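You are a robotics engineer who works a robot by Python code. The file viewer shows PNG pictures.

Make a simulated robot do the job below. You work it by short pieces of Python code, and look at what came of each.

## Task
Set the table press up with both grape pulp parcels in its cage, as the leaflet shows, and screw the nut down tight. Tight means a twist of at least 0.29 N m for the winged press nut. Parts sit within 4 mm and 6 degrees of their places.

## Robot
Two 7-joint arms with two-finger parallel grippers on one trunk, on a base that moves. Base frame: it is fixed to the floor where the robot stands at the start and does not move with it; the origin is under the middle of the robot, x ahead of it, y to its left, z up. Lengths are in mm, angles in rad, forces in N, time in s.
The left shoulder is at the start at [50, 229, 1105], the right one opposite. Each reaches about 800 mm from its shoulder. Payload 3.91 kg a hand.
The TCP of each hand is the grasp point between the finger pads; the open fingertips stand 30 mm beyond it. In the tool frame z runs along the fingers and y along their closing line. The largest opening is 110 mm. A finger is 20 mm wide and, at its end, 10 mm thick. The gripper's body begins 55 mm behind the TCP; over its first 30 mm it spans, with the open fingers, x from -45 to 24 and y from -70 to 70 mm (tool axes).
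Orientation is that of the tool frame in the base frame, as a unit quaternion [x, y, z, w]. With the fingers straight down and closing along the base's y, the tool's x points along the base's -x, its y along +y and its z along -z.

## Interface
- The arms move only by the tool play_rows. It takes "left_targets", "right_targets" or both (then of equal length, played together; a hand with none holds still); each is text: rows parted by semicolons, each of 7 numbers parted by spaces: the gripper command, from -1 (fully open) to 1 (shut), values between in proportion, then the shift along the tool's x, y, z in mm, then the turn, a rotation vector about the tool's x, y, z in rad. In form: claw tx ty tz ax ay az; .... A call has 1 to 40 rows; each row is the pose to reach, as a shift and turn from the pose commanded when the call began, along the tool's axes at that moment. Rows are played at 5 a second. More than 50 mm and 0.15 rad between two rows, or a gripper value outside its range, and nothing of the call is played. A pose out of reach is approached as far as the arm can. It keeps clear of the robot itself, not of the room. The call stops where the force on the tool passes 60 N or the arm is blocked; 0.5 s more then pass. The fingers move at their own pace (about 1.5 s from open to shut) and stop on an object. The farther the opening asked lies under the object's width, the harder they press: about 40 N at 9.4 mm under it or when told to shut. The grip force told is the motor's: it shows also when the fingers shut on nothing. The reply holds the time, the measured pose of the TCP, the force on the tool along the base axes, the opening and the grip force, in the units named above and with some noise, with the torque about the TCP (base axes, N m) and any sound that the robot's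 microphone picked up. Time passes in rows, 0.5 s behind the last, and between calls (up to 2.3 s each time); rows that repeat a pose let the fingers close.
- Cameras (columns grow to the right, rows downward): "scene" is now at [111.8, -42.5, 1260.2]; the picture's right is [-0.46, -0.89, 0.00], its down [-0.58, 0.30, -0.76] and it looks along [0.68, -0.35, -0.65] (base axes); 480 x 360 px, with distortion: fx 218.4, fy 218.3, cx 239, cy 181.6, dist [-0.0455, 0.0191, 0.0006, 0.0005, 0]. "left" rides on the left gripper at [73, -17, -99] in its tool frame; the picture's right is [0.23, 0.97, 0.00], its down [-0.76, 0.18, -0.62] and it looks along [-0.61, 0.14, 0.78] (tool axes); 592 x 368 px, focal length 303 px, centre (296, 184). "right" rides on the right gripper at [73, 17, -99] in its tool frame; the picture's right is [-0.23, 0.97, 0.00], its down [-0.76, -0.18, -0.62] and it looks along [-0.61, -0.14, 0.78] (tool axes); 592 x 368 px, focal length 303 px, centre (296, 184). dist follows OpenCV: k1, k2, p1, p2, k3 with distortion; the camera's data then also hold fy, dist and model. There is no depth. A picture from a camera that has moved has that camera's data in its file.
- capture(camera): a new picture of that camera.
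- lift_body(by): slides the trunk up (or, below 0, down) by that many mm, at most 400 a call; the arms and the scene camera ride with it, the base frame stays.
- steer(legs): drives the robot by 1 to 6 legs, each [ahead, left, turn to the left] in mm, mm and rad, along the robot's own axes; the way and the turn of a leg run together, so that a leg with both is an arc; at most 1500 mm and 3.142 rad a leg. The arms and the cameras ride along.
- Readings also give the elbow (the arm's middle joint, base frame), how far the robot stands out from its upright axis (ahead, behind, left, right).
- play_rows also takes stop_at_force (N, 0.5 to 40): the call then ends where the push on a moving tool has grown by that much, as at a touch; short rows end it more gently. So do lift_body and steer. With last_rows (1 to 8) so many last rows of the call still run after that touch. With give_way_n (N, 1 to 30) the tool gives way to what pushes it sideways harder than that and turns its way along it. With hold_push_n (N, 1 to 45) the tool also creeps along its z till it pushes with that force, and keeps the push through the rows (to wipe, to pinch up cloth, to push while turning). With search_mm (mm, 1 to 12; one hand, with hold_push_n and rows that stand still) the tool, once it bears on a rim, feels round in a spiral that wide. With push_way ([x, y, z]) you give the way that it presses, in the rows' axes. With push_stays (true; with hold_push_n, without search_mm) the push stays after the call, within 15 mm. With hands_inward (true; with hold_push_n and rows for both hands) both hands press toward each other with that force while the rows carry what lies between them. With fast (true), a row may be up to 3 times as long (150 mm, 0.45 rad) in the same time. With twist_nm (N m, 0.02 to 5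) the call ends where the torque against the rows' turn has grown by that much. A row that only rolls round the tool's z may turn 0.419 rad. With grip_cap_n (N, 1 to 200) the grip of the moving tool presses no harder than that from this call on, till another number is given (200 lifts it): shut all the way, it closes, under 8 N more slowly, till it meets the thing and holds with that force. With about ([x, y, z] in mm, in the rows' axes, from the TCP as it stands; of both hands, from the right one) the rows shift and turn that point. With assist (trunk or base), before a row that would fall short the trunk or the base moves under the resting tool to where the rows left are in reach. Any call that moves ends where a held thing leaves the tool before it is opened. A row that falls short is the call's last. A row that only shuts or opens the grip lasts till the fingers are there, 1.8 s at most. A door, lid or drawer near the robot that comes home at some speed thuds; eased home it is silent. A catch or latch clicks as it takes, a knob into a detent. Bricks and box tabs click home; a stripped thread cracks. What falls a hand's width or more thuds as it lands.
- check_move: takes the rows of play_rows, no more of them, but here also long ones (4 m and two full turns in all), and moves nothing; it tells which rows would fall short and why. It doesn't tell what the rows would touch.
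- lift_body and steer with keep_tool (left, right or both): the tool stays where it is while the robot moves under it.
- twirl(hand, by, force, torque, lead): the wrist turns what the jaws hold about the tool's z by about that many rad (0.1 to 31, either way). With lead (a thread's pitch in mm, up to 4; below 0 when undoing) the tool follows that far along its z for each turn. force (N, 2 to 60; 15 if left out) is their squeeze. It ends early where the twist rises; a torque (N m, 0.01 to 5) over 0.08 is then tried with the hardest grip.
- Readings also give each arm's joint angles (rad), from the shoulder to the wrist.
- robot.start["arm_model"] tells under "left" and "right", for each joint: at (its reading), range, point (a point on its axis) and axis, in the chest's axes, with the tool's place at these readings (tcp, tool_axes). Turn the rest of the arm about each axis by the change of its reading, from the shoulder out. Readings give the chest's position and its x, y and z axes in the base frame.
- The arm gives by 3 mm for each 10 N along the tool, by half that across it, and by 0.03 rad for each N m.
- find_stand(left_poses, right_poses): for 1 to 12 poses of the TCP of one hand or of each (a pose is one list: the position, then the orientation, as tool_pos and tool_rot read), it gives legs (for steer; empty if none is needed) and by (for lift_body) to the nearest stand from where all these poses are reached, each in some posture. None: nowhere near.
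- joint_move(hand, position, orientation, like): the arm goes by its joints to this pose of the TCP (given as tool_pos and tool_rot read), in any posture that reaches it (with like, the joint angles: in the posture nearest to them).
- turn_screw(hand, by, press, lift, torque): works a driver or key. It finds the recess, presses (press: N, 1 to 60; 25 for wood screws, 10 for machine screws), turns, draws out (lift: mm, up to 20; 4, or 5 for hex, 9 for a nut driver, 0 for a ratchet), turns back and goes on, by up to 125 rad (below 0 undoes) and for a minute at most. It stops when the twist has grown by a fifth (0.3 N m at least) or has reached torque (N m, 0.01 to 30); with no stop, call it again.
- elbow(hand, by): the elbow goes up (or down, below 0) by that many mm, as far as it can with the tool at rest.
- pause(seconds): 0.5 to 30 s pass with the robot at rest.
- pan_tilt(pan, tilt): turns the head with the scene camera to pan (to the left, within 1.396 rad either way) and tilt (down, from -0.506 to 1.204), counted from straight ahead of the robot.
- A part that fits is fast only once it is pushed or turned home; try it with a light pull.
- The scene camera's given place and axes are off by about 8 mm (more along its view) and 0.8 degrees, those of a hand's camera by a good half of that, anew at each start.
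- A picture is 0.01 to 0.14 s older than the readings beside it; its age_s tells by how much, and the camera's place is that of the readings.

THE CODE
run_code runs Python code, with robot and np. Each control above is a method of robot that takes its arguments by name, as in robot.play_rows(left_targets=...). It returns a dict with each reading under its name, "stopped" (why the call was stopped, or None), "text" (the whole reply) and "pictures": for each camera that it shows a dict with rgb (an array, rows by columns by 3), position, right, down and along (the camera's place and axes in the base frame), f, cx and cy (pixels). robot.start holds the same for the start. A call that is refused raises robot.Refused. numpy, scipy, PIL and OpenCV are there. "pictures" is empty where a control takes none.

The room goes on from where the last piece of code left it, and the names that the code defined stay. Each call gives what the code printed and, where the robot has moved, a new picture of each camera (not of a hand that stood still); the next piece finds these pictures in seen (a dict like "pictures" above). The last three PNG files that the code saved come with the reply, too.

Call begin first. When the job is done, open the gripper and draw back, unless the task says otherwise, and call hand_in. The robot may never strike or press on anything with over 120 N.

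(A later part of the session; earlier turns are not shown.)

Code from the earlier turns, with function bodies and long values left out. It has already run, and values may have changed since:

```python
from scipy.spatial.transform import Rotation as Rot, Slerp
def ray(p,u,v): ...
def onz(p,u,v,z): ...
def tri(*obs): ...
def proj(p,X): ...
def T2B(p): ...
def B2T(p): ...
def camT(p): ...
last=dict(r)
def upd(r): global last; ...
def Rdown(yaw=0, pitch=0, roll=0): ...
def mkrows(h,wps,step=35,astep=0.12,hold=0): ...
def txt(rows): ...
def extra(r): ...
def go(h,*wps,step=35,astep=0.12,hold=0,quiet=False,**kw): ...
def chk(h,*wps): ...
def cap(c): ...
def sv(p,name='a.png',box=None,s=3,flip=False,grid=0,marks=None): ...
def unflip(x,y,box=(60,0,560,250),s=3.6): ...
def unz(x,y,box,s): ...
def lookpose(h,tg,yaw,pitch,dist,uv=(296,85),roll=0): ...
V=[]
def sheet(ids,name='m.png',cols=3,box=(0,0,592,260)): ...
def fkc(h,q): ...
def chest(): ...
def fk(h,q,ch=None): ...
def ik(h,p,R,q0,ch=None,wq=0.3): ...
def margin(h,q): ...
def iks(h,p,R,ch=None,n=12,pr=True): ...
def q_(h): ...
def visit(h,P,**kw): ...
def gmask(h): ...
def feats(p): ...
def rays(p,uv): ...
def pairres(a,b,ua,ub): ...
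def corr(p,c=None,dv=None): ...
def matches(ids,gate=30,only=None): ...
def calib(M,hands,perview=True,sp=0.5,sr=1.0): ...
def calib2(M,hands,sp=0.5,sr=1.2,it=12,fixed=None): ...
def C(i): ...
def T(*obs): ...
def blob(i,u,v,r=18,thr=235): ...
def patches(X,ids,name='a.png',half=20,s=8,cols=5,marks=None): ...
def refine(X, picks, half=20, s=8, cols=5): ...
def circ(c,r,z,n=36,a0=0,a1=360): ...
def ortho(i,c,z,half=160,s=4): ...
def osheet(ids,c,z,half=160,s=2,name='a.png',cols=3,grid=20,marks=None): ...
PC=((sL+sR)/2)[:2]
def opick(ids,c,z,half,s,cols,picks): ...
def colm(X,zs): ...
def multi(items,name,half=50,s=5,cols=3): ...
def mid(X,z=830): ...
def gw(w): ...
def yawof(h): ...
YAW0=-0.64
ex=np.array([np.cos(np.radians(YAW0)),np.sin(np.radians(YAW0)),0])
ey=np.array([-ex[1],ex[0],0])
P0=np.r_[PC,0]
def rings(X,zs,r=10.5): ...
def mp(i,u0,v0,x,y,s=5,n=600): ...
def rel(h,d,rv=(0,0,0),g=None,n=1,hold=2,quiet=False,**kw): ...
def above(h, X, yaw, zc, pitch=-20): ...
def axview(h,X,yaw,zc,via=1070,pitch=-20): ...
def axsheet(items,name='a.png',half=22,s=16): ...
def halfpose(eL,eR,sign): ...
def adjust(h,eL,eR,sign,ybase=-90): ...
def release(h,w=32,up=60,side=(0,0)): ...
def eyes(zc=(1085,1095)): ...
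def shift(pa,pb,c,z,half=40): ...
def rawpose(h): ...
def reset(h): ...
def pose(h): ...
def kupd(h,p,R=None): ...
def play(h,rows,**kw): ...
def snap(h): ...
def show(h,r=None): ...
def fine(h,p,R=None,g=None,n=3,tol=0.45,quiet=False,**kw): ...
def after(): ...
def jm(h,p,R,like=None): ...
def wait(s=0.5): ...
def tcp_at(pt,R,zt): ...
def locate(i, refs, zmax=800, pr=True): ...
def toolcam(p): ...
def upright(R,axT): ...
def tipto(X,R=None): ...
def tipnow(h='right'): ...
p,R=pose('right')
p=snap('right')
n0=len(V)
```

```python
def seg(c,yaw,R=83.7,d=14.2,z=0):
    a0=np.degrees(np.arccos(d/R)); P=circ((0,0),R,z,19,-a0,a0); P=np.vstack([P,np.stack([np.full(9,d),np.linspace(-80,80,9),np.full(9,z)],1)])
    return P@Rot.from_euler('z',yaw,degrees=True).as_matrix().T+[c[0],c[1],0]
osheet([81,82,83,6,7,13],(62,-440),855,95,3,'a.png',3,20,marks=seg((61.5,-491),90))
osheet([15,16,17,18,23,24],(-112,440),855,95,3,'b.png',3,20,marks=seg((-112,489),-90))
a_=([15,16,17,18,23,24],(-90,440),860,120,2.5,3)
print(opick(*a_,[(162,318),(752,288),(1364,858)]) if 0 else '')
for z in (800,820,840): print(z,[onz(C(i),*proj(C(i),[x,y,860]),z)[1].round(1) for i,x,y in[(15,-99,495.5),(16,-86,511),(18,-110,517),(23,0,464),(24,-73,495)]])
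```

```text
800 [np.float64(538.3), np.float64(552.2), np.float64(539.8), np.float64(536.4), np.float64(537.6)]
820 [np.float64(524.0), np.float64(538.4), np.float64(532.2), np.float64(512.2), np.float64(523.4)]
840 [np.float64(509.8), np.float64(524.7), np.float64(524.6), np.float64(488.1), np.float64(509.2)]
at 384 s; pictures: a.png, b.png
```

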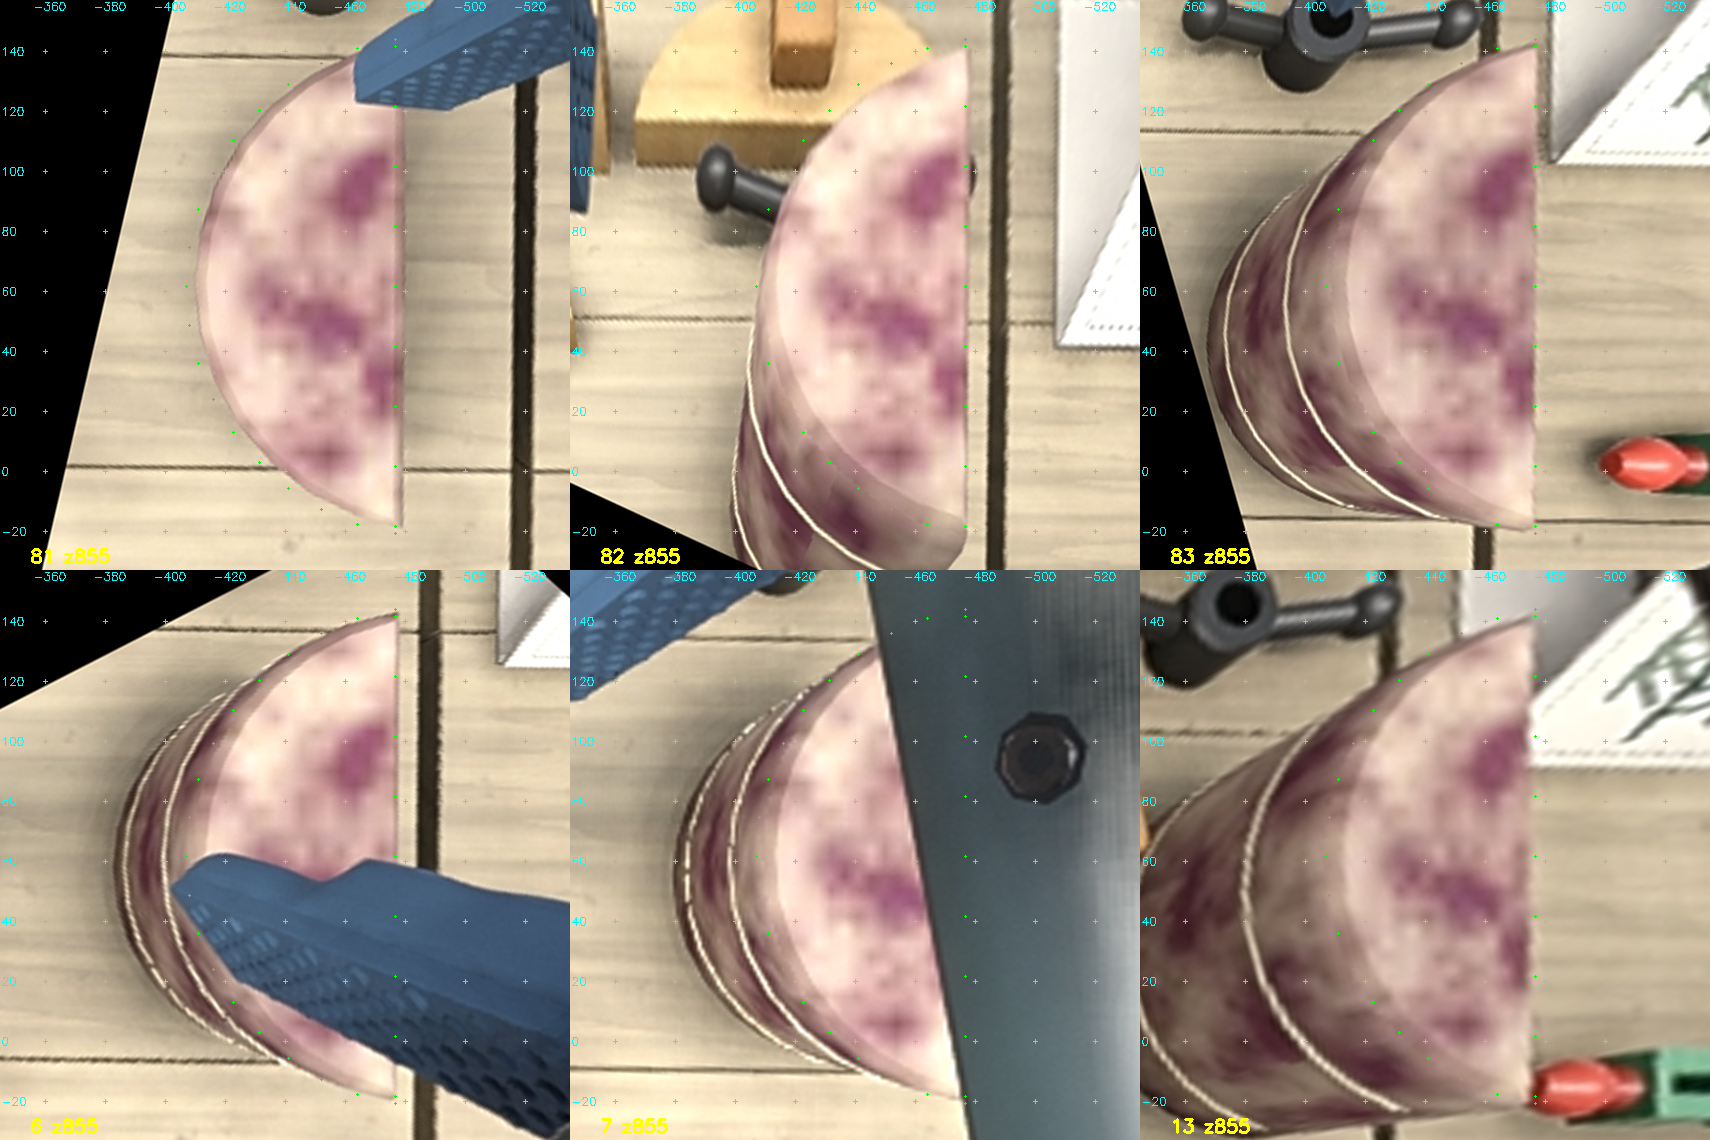

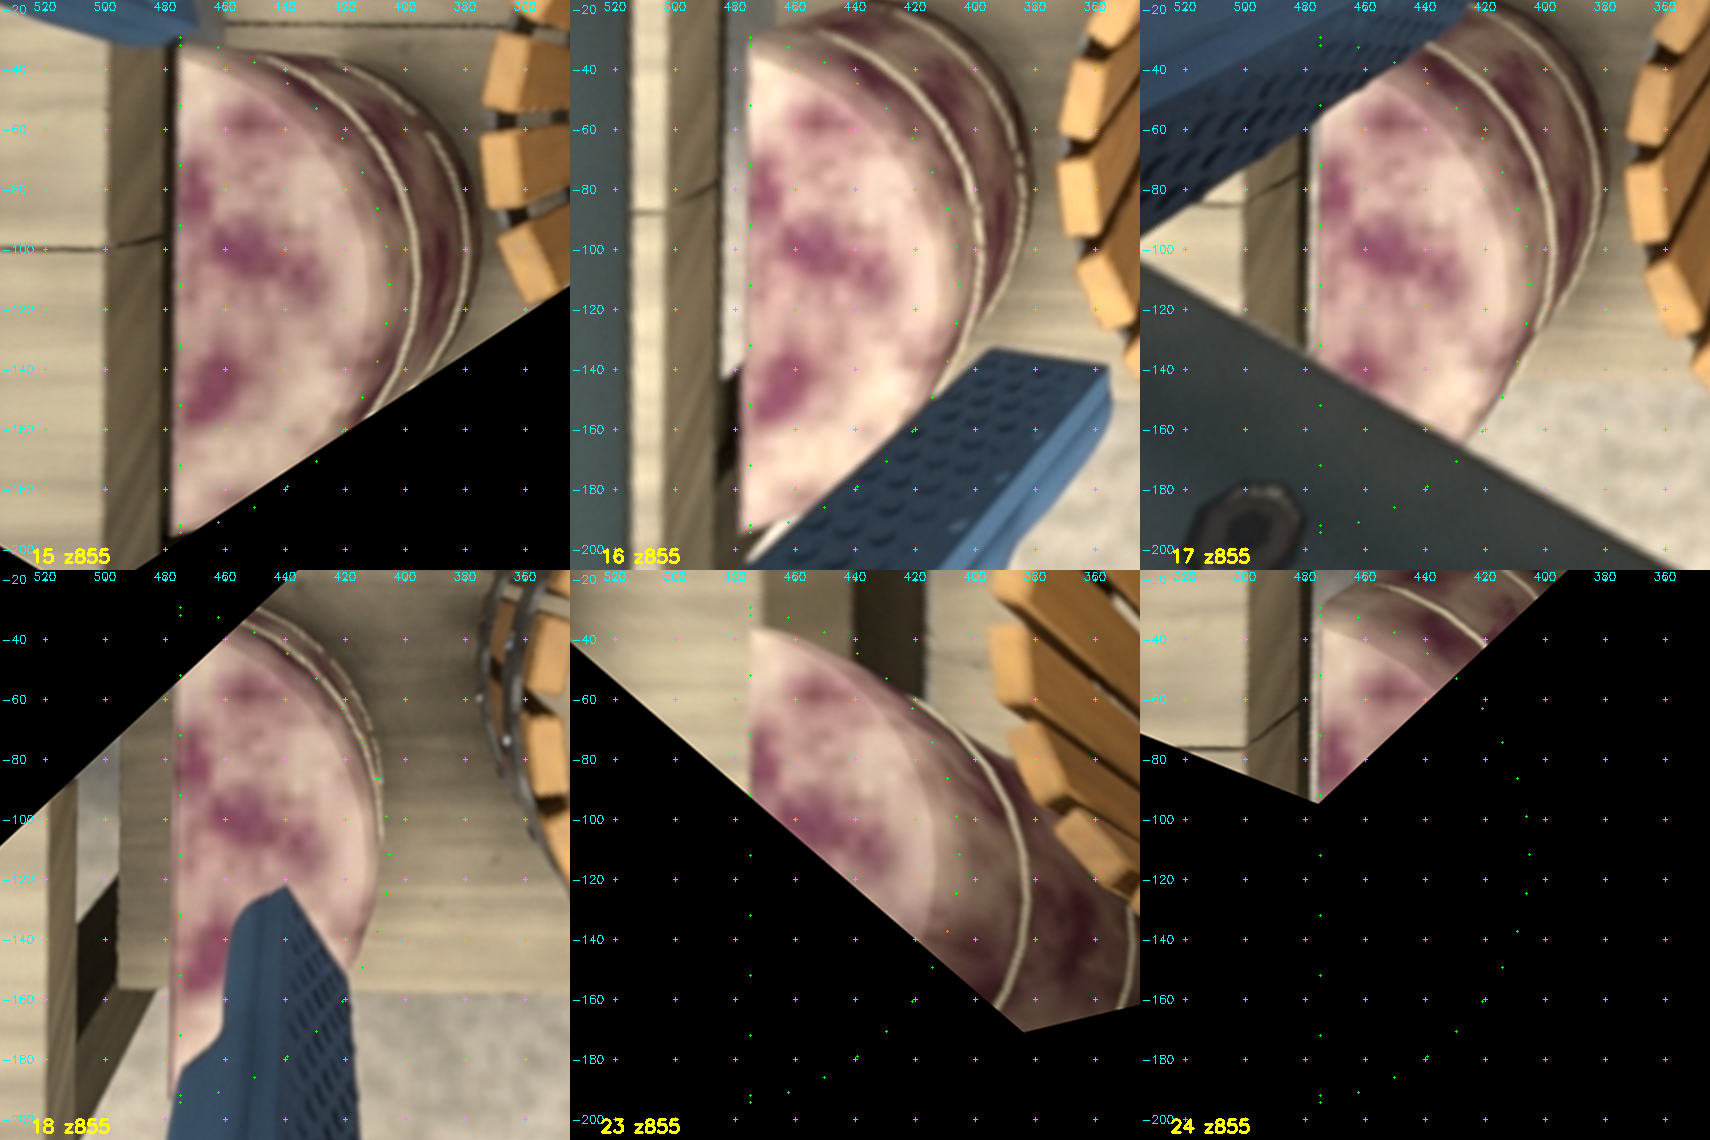

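```python
Rg=Rdown(-0.15,-8); ft=np.array([82.5,-444.3,829.]); gp=tcp_at(ft,Rg,30)
Rp=Rdown(-90+YAW0,-8); fp=P0+48.8*ex-21*ey+[0,0,921.5]
chk('right',(gp+[0,0,70],Rg),(gp,None),(gp+[0,0,220],None),(tcp_at(fp+[40,-100,130],Rp,30),Rp),(tcp_at(fp+[0,0,130],Rp,30),Rp),(tcp_at(fp,Rp,30),Rp))
go('right',(gp+[0,0,100],Rg,gw(92)),quiet=True)
fine('right',gp+[0,0,45],Rg)
go('right',(gp,Rg),step=12,stop_at_force=6,quiet=True)
fine('right',gp,Rg)
p1=snap('right')
rel('right',[0,0,0],g=gw(76),hold=1,quiet=True); rel('right',[0,0,0],g=1,hold=3)
p2=snap('right')
rel('right',[0,0,15],n=5,hold=3); p3=snap('right')
wait(1); show('right'); p4=snap('right')
sheet([p1['id'],p2['id'],p3['id'],p4['id']],cols=2)
```

```text
right right hand would fall short: row 3, 4, 5, 6 (row 3: joint 7 at its end (1 is at the shoulder); short by 4.0 mm and 0.035 rad; another posture of the arm reaches the last pose; with assist the robot looks for a place from which the rows are in reach)
  >> right hand out of reach, approached as far as the arm can: row 1 (row 1: joint 7 at its end (1 is at the shoulder); short by 20.0 mm and 0.017 rad)
  >> right joints allow a turn about the tool's z of: [5.934, 0.0]
  >> stops so far: 1
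right t 386.6 p [  85.53 -439.61  954.9 ] raw [0. 0. 0.] z [-127.    3. -992.] yaw -2.79 F [ 0.06  0.76 -0.1 ] M [-0.03  0.    0.03] w 91.8 gf 0.2 stop 
  >> right hand out of reach, approached as far as the arm can: row 1 (row 1: joint 7 at its end (1 is at the shoulder); short by 14.0 mm and 0.017 rad)
  >> right joints allow a turn about the tool's z of: [5.934, 0.0]
  >> stops so far: 1
right t 388.9 p [  83.41 -439.58  926.5 ] raw [0. 0. 0.] z [-126.   -6. -992.] yaw -2.17 F [-0.32  0.63  0.  ] M [-0.01 -0.   -0.01] w 91.8 gf 0.0 stop 
right t 391.6 p [  82.09 -439.72  926.44] raw [ 1.19 -0.43  0.06] z [-126.   -6. -992.] yaw -2.17 F [-0.06  0.19 -0.2 ] M [0.05 0.02 0.02] w 0.0 gf 31.3 stop 
right t 393.3 p [  81.77 -440.31  940.8 ] raw [ 0.34 -0.75 -1.3 ] z [-126.   -6. -992.] yaw -2.17 F [-0.32 -0.63  0.1 ] M [-0.03  0.02 -0.02] w 0.0 gf 30.9 stop 
right t 394.3 p [  81.97 -440.54  940.31] raw [ 0.17 -0.3  -1.01] z [-126.   -6. -992.] yaw -2.17 F [0.19 0.7  0.6 ] M [-0.03  0.03  0.  ] w 0.0 gf 30.7 stop
at 394 s; pictures: scene, right, m.png
```

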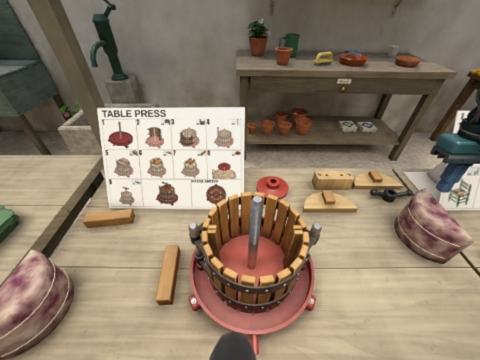

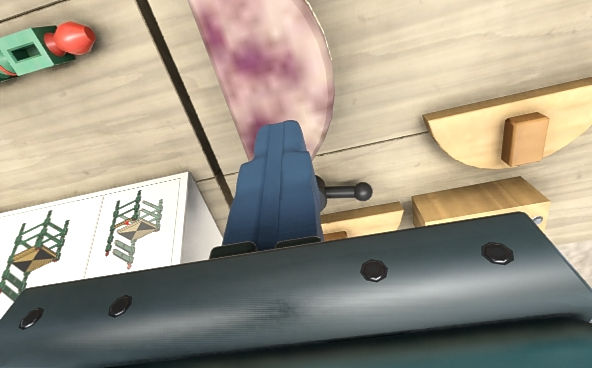

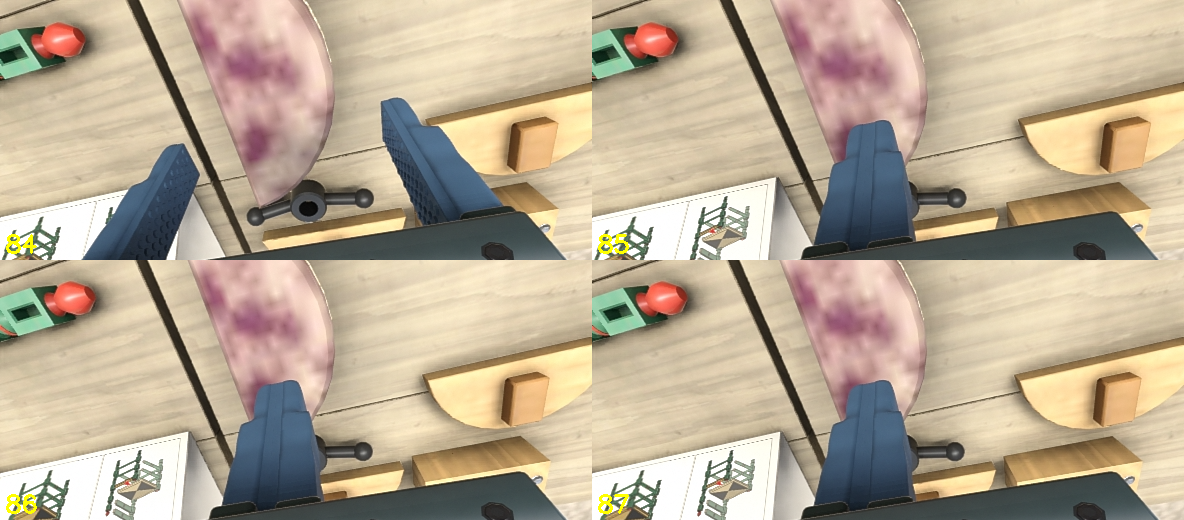

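```python
class Halt(Exception): pass
_play=play
def play(h,rows,soft=False,**kw):
    r=_play(h,rows,**kw)
    if 'out of reach' in r['text'] and not soft: extra(r); show(h); raise Halt('out of reach')
    return r
def must(h,*w):
    t=chk(h,*w)
    if 'every row is in reach' not in t: raise Halt('check failed')
def nostop():
    if last['stopped']: raise Halt(last['stopped'])
rel('right',[0,0,60],n=3,g=gw(92),quiet=True,soft=True)
Rg=Rdown(-180.15,-8); ft=np.array([40.5,-444.3,829.]); gp=tcp_at(ft,Rg,30)
Rp=Rdown(-90+YAW0,-8); fp=P0-48.8*ex-21*ey+[0,0,921.5]
chk('right',(gp+[0,0,150],Rdown(-90)),(gp+[0,0,70],Rg),(gp,None),(gp+[0,0,220],None),(tcp_at(fp+[-20,-100,130],Rp,30),Rp),(tcp_at(fp+[0,0,130],Rp,30),Rp),(tcp_at(fp,Rp,30),Rp))
for y0,y1,sx in [(0,90,1),(180,270,1)]:
    pt=-8 if y0==0 else 8
    Rg2=Rdown(y0-0.6,pt); gp2=tcp_at([-114+21*sx,443,829],Rg2,30); Rp2=Rdown(y1+YAW0,pt); fp2=P0+48.8*ex+21*ey+[0,0,921.5]
    chk('left',(gp2+[0,0,100],Rg2),(gp2,None),(gp2+[0,0,220],None),(tcp_at(fp2+[20,100,130],Rp2,30),Rp2),(tcp_at(fp2+[0,0,130],Rp2,30),Rp2),(tcp_at(fp2,Rp2,30),Rp2))
```

```text
right every row is in reach
left every row is in reach
left every row is in reach
at 396 s; pictures: scene, right
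```

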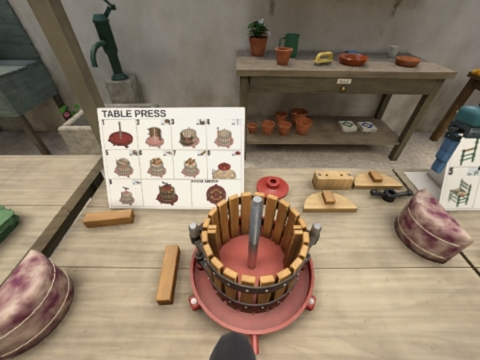

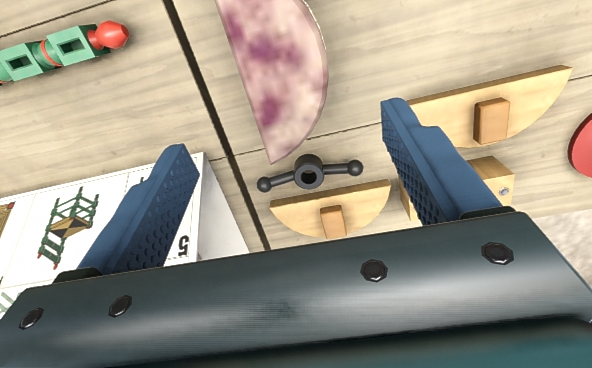

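```python
go('right',(gp+[0,0,150],Rdown(-90)),(gp+[0,0,90],Rg,gw(92)),quiet=True,astep=0.14)
fine('right',gp+[0,0,45],Rg)
go('right',(gp,Rg),step=12,stop_at_force=6,quiet=True); nostop()
fine('right',gp,Rg)
p1=snap('right')
rel('right',[0,0,0],g=gw(76),hold=1,quiet=True); rel('right',[0,0,0],g=1,hold=3)
p2=snap('right')
rel('right',[0,0,15],n=5,hold=3); p3=snap('right')
wait(1); show('right'); p4=snap('right')
sheet([p1['id'],p2['id'],p3['id'],p4['id']],cols=2)
```

```text
right t 402.5 p [  36.02 -444.1   903.8 ] raw [-0.65  0.4   0.2 ] z [ 139.   -2. -990.] yaw 179.81 F [-0.03 -0.22 -0.6 ] M [-0.02  0.    0.04] w 91.8 gf 0.0 stop 
right t 405.2 p [  36.37 -444.05  858.48] raw [ 0.1   0.51 -0.48] z [ 139.    1. -990.] yaw 179.82 F [ 0.03 -0.09 -0.5 ] M [-0.04  0.04 -0.05] w 91.8 gf 0.1 stop 
right t 407.2 p [  36.16 -444.34  858.4 ] raw [ 0.06 -1.29  0.  ] z [ 139.    1. -990.] yaw 179.82 F [ 1.16 -3.83  0.5 ] M [-0.06  0.02 -0.06] w 70.6 gf 39.8 stop 
right t 409.7 p [  35.49 -443.99  873.23] raw [-1.38  0.93 -0.83] z [ 137.    1. -991.] yaw 179.91 F [ -0.32  -0.95 -10.3 ] M [ 0.08  0.29 -0.01] w 70.6 gf 40.0 stop 
right t 410.7 p [  35.52 -443.9   872.97] raw [-1.32  0.87 -0.27] z [ 137.    1. -991.] yaw 179.91 F [ 0.1   0.66 -9.8 ] M [0.   0.28 0.02] w 70.6 gf 40.1 stop
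at 411 s; pictures: scene, right, m.png
```

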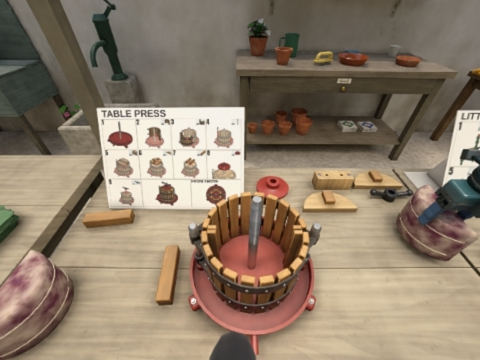

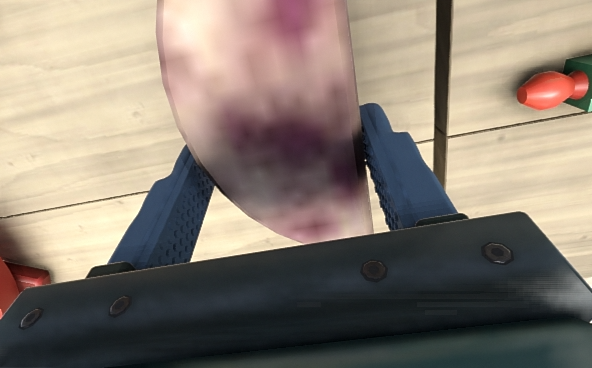

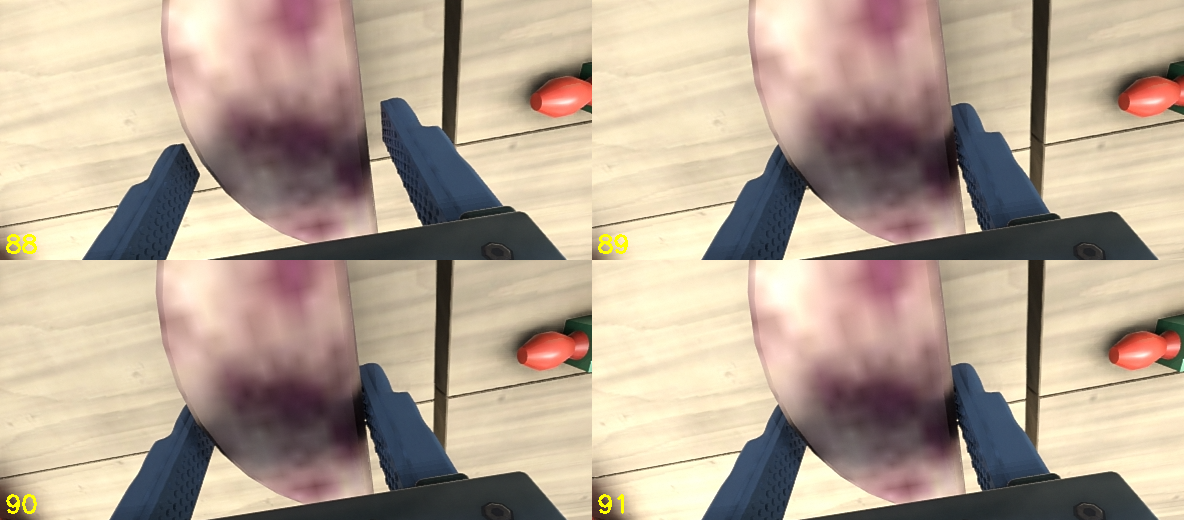

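```python
tp_=tcp_at(fp,Rp,30)
go('right',(gp+[0,0,215],Rg),step=20,quiet=True)
go('right',([-60,-260,1073],Rdown(-120,-8)),(tp_+[-22,-100,122],Rp),(tp_+[-20,0,122],Rp),(tp_+[0,0,122],Rp),step=20,astep=0.07)
fine('right',tp_+[0,0,103],Rp)
p=snap('right'); s=cap('scene')
sv(p,'a.png',(0,0,592,260),3,marks=proj(corr(p),np.vstack([circ(PC,88.7,918,60),seg(PC,180+YAW0,84.3,13.5,p['tp'][2]-4.4-8)])))
sv(s,'b.png',(170,120,370,340),5)
```

```text
right t 419.7 p [ -78.41  -15.01 1072.25] raw [ 0.15  0.03 -0.05] z [   2.  135. -991.] yaw -90.83 F [ -0.25   0.76 -10.3 ] M [-0.27  0.02 -0.05] w 70.6 gf 39.9 stop 
  >> right joints allow a turn about the tool's z of: [3.84, -2.967]
  >> stops so far: 1
right t 421.0 p [ -81.05  -15.8  1054.55] raw [ 0.03 -0.41  0.55] z [   4.  138. -990.] yaw -90.67 F [  0.09   0.03 -10.  ] M [-0.29  0.06 -0.02] w 70.6 gf 39.7 stop
at 421 s; pictures: scene, right, a.png, b.png
```

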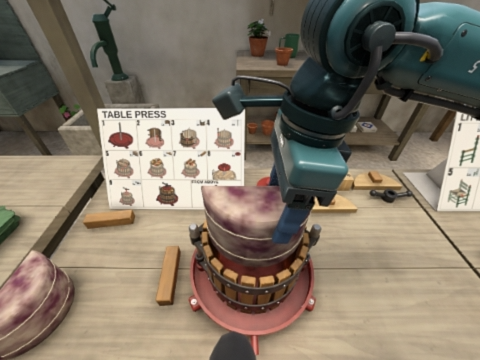

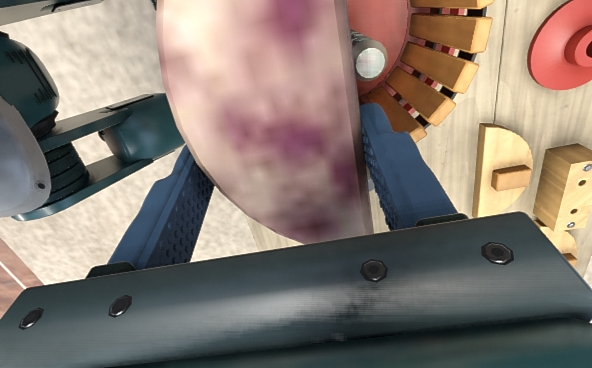

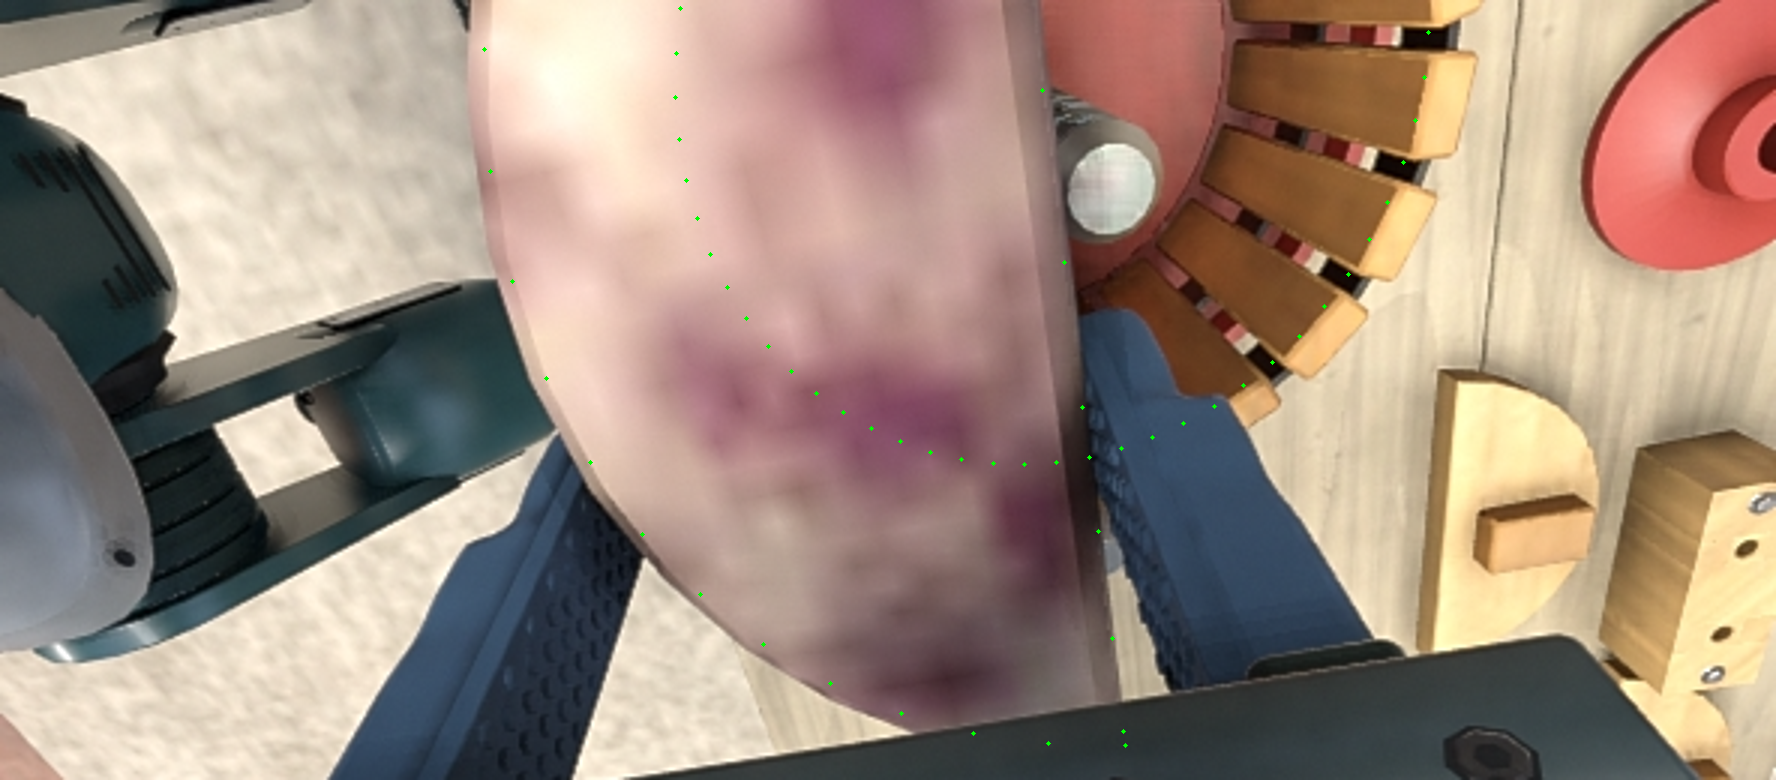

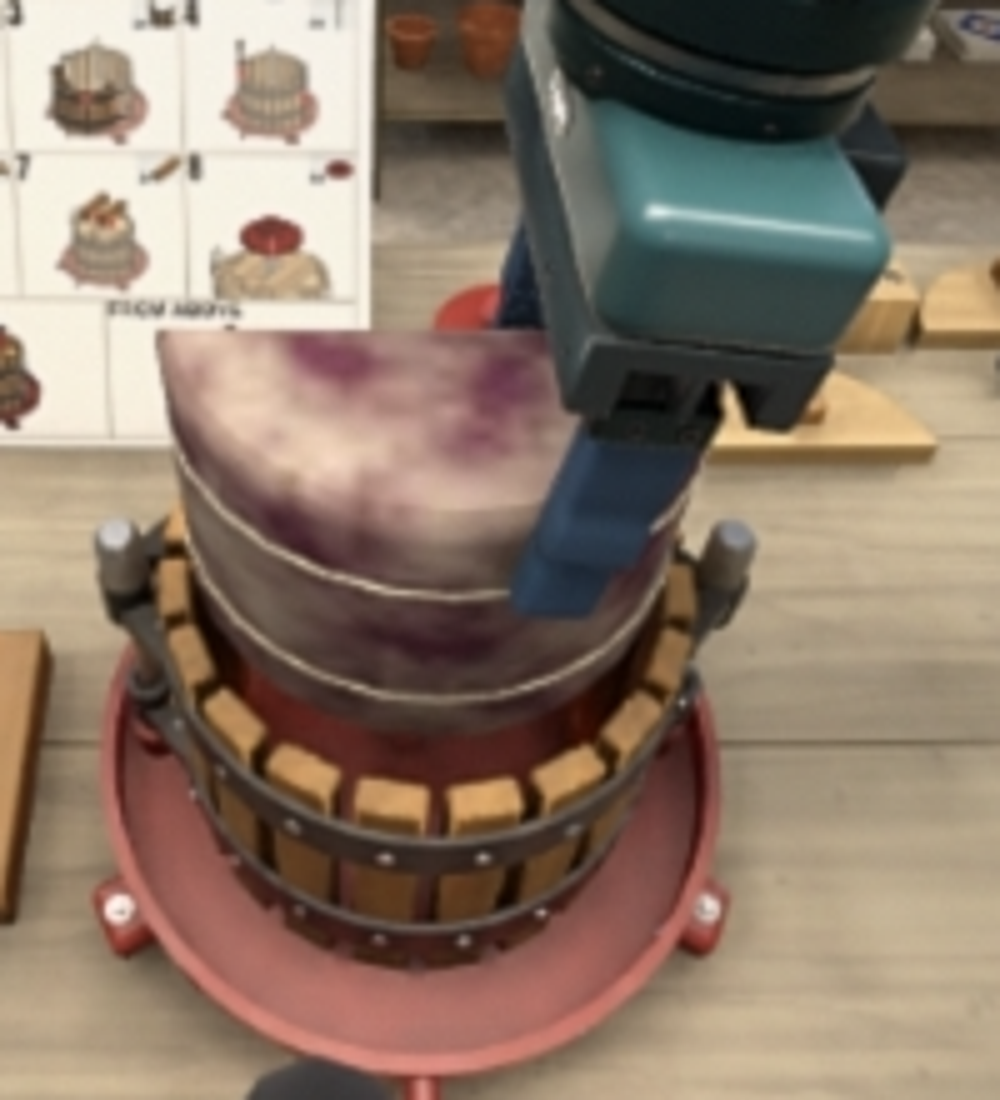

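```python
go('right',(tp_+[0,0,65],Rp),step=5,stop_at_force=7); nostop()
go('right',(tp_+[0,0,25],Rp),step=6,stop_at_force=7); nostop()
go('right',(tp_+[0,0,0],Rp),step=4,stop_at_force=7,hold=1)
p=snap('right'); s=cap('scene'); sv(s,'b.png',(170,120,370,340),5)
```

```text
right t 423.0 p [ -81.1   -15.61 1015.76] raw [-0.07 -0.12 -0.86] z [   3.  139. -990.] yaw -90.66 F [  0.44  -0.38 -10.  ] M [-0.28  0.05 -0.01] w 70.6 gf 40.3 stop 
  >> right joints allow a turn about the tool's z of: [2.967, -2.967]
  >> stops so far: 1
right t 425.0 p [-81.01 -15.79 976.84] raw [ 0.09 -0.39  1.06] z [   2.  139. -990.] yaw -90.66 F [ -0.41   0.29 -10.2 ] M [-0.26  0.07  0.01] w 70.6 gf 39.8 stop 
  >> right joints allow a turn about the tool's z of: [2.967, -2.967]
  >> stops so far: 1
right t 426.8 p [-81.34 -15.58 951.53] raw [-0.49 -0.05  0.57] z [   2.  140. -990.] yaw -90.66 F [-0.32 -0.32 -9.5 ] M [-0.28  0.02  0.02] w 70.6 gf 40.0 stop 
  >> right joints allow a turn about the tool's z of: [2.967, -2.967]
  >> stops so far: 1
at 427 s; pictures: scene, right, b.png
```

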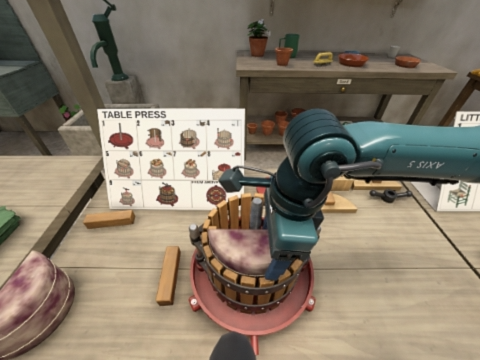

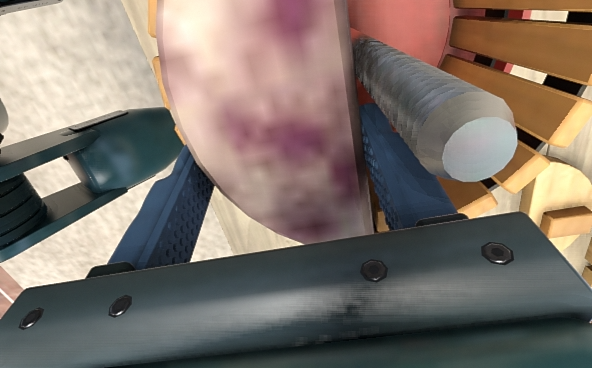

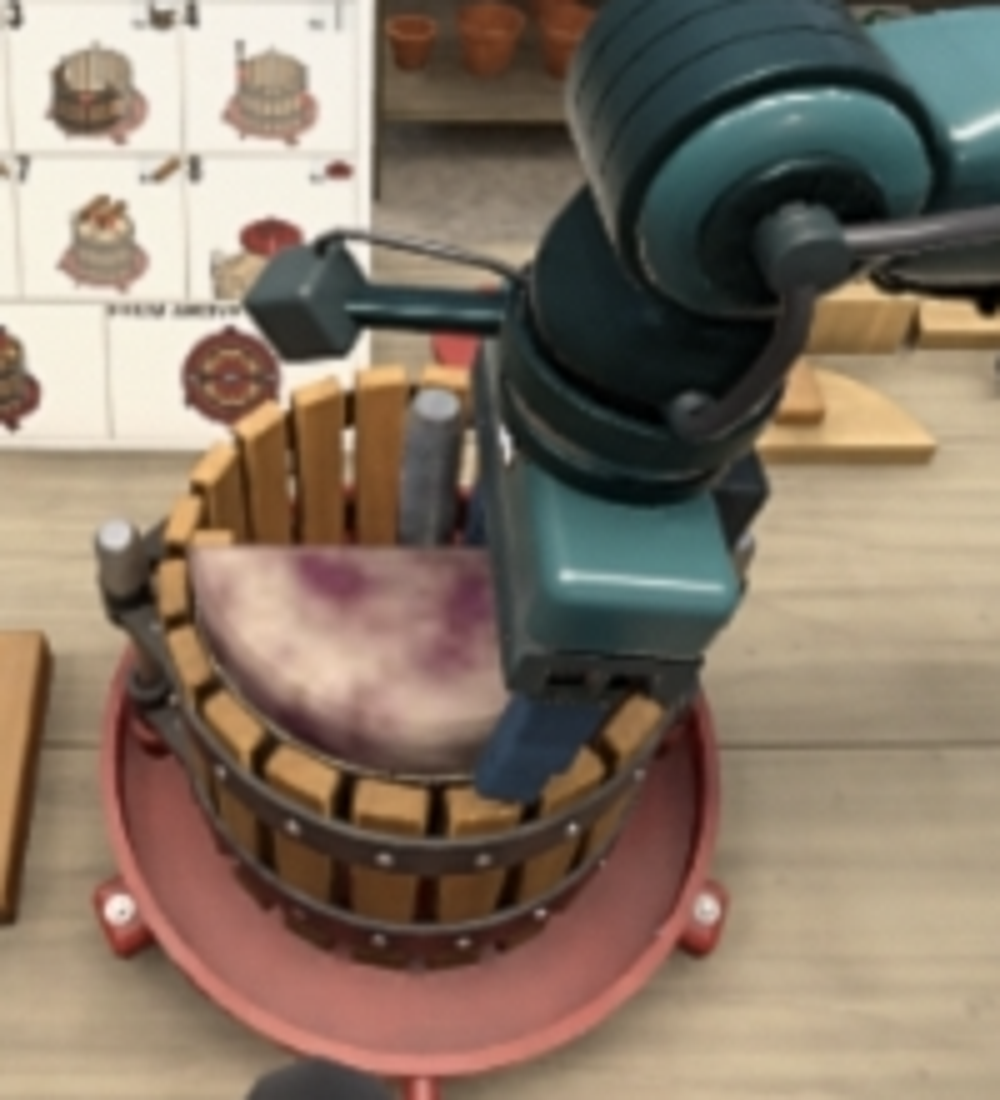

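```python
r=rel('right',[0,0,0],g=gw(81),hold=4); extra(r)
p,R=pose('right'); rel('right',[0,-12,90],n=5,hold=0,quiet=True)
go('right',([-70,-25,1070],None,-1),quiet=True)
a=visit('right',above('right',PC+[-45,25],-90,1185))
b=visit('right',above('right',PC+[-45,-25],-90,1185))
osheet([a['id'],b['id']],PC,886,110,4,'b.png',2,20,marks=seg(PC,180+YAW0,84.3,13.5))
```

```text
right t 428.6 p [-81.6  -15.73 951.55] raw [-0.33  0.06  0.55] z [   2.  140. -990.] yaw -90.66 F [ 0.41  0.03 -0.2 ] M [ 0.02 -0.02  0.01] w 80.7 gf 0.0 stop 
  >> right joints allow a turn about the tool's z of: [2.967, -2.967]
  >> stops so far: 1
94 [ -98.39    1.01 1071.39] 2.0
95 [ -99.67  -48.8  1067.44] 2.2
at 433 s; pictures: scene, right, b.png
```

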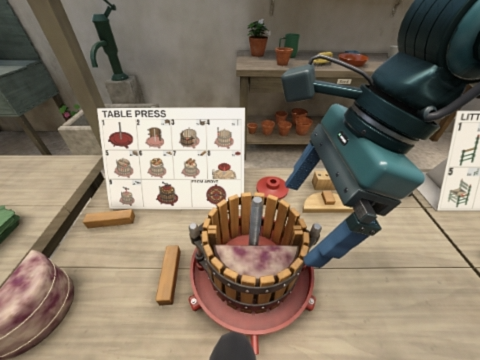

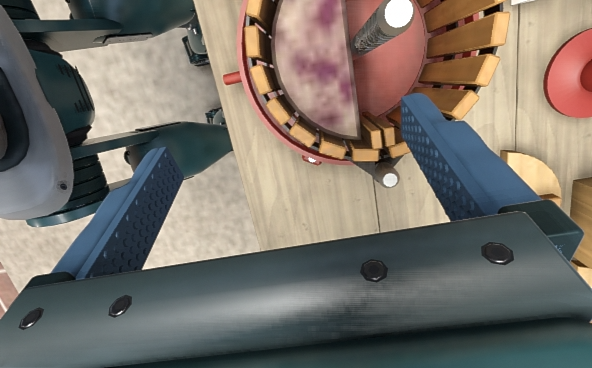

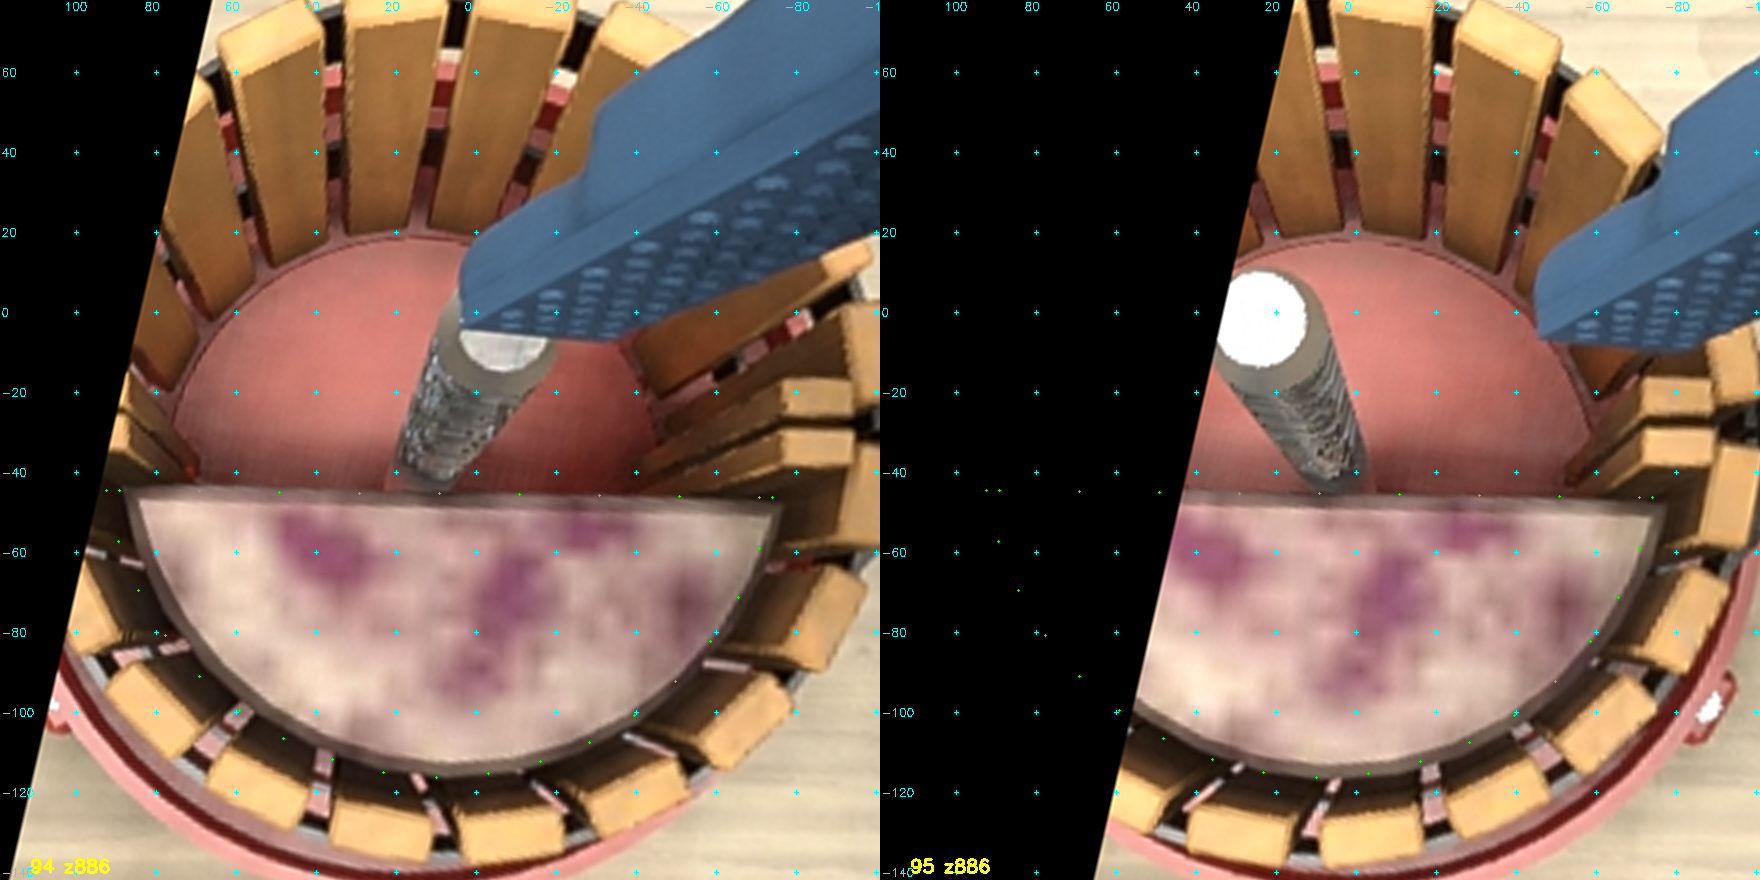

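```python
go('right',([-60,-300,1070],Rdown(-90,0)),quiet=True)
n0=len(V)
go('left',([-80,460,1050],Rdown(90,-10)),quiet=True)
a=visit('left',above('left',(-114,425),90,1130))
b=visit('left',above('left',(-125,443),10,1130))
osheet([a['id'],b['id']],(-114,443),846,100,4,'b.png',2,20,marks=seg((-114,491.5),-90.6,84.3,13.5))
```

```text
96 [-131.2   456.35 1020.16] 2.9
97 [ -96.95  466.56 1015.34] 2.2
at 439 s; pictures: scene, right, left, b.png
```

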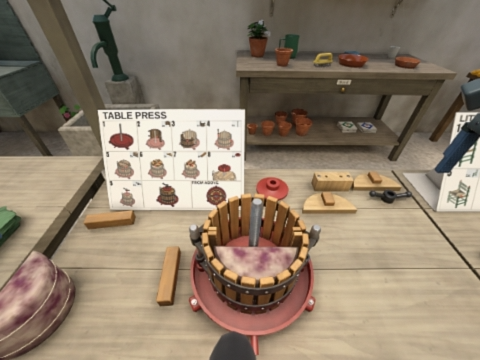

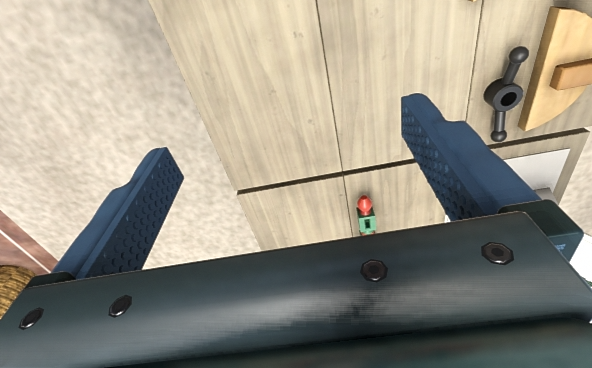

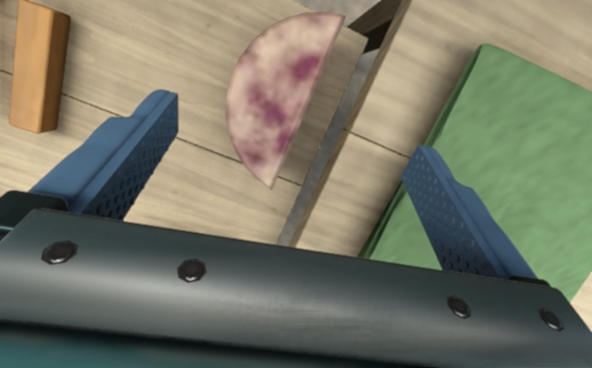

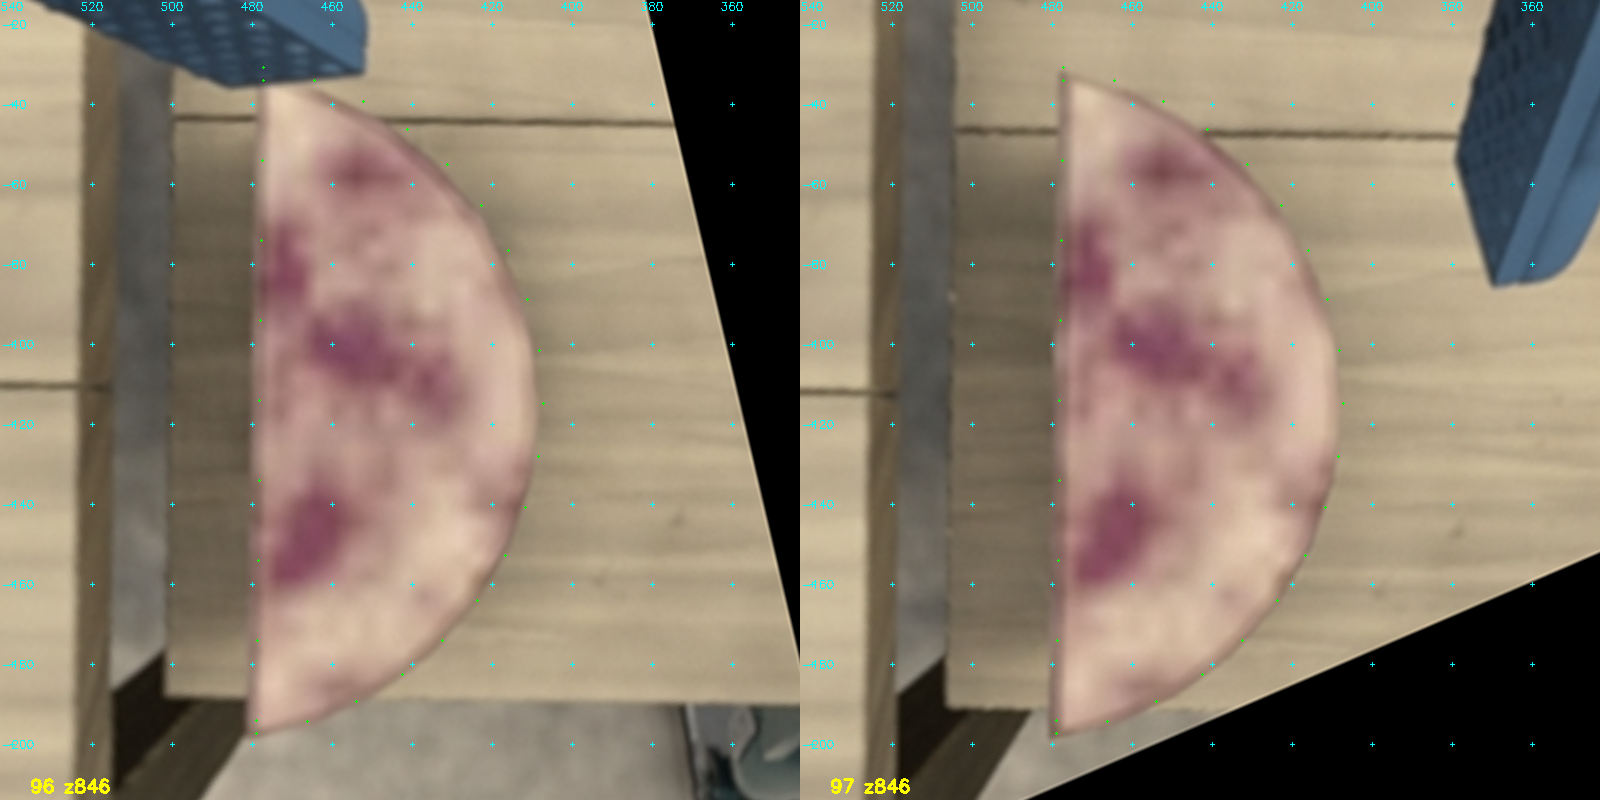

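```python
Rg=Rdown(-0.7,-8); ft=np.array([-115+22.5,444.0,829.]); gp=tcp_at(ft,Rg,30)
Rp=Rdown(90+YAW0,-8); fp=P0+48.8*ex+21*ey+[0,0,921.5]; tp_=tcp_at(fp,Rp,30)
must('left',(gp+[0,0,100],Rg),(gp,None),(gp+[0,0,215],None),([0,260,1073],Rdown(60,-8)),(tp_+[22,100,122],Rp),(tp_+[20,0,122],Rp),(tp_,Rp))
go('left',(gp+[0,0,90],Rg,gw(92)),quiet=True,astep=0.14)
fine('left',gp+[0,0,45],Rg)
go('left',(gp,Rg),step=12,stop_at_force=6,quiet=True); nostop()
fine('left',gp,Rg)
p1=snap('left')
rel('left',[0,0,0],g=gw(76),hold=1,quiet=True); rel('left',[0,0,0],g=1,hold=3)
p2=snap('left')
rel('left',[0,0,15],n=5,hold=3); p3=snap('left')
wait(1); show('left'); p4=snap('left')
sheet([p1['id'],p2['id'],p3['id'],p4['id']],cols=2)
```

```text
left every row is in reach
left t 441.5 p [-88.43 444.03 903.46] raw [-0.19  0.14 -0.46] z [-139.    1. -990.] yaw -0.66 F [-0.41  0.6   1.3 ] M [ 0.02  0.05 -0.04] w 92.0 gf 0.0 stop 
left t 444.7 p [-88.26 443.91 858.85] raw [ 0.17 -0.09  0.35] z [-139.    1. -990.] yaw -0.84 F [ 0.19  0.38 -0.2 ] M [ 0.03 -0.03  0.02] w 92.0 gf 0.0 stop 
left t 446.7 p [-88.35 444.26 859.24] raw [ 0.3  -0.22 -0.04] z [-139.    1. -990.] yaw -0.84 F [-0.22  2.25  0.2 ] M [-0.01  0.02  0.02] w 70.4 gf 40.3 stop 
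left t 448.4 p [-88.52 444.51 874.23] raw [-0.32  0.01 -0.83] z [-140.    2. -990.] yaw -0.91 F [ 0.03 -0.09 -9.7 ] M [-0.04 -0.28  0.01] w 70.4 gf 39.2 stop 
left t 449.4 p [-88.33 444.48 874.25] raw [-0.6   0.01 -1.05] z [-140.    2. -990.] yaw -0.91 F [-0.95 -0.63 -9.9 ] M [-0.04 -0.24  0.  ] w 70.4 gf 39.5 stop
at 449 s; pictures: scene, left, m.png
```

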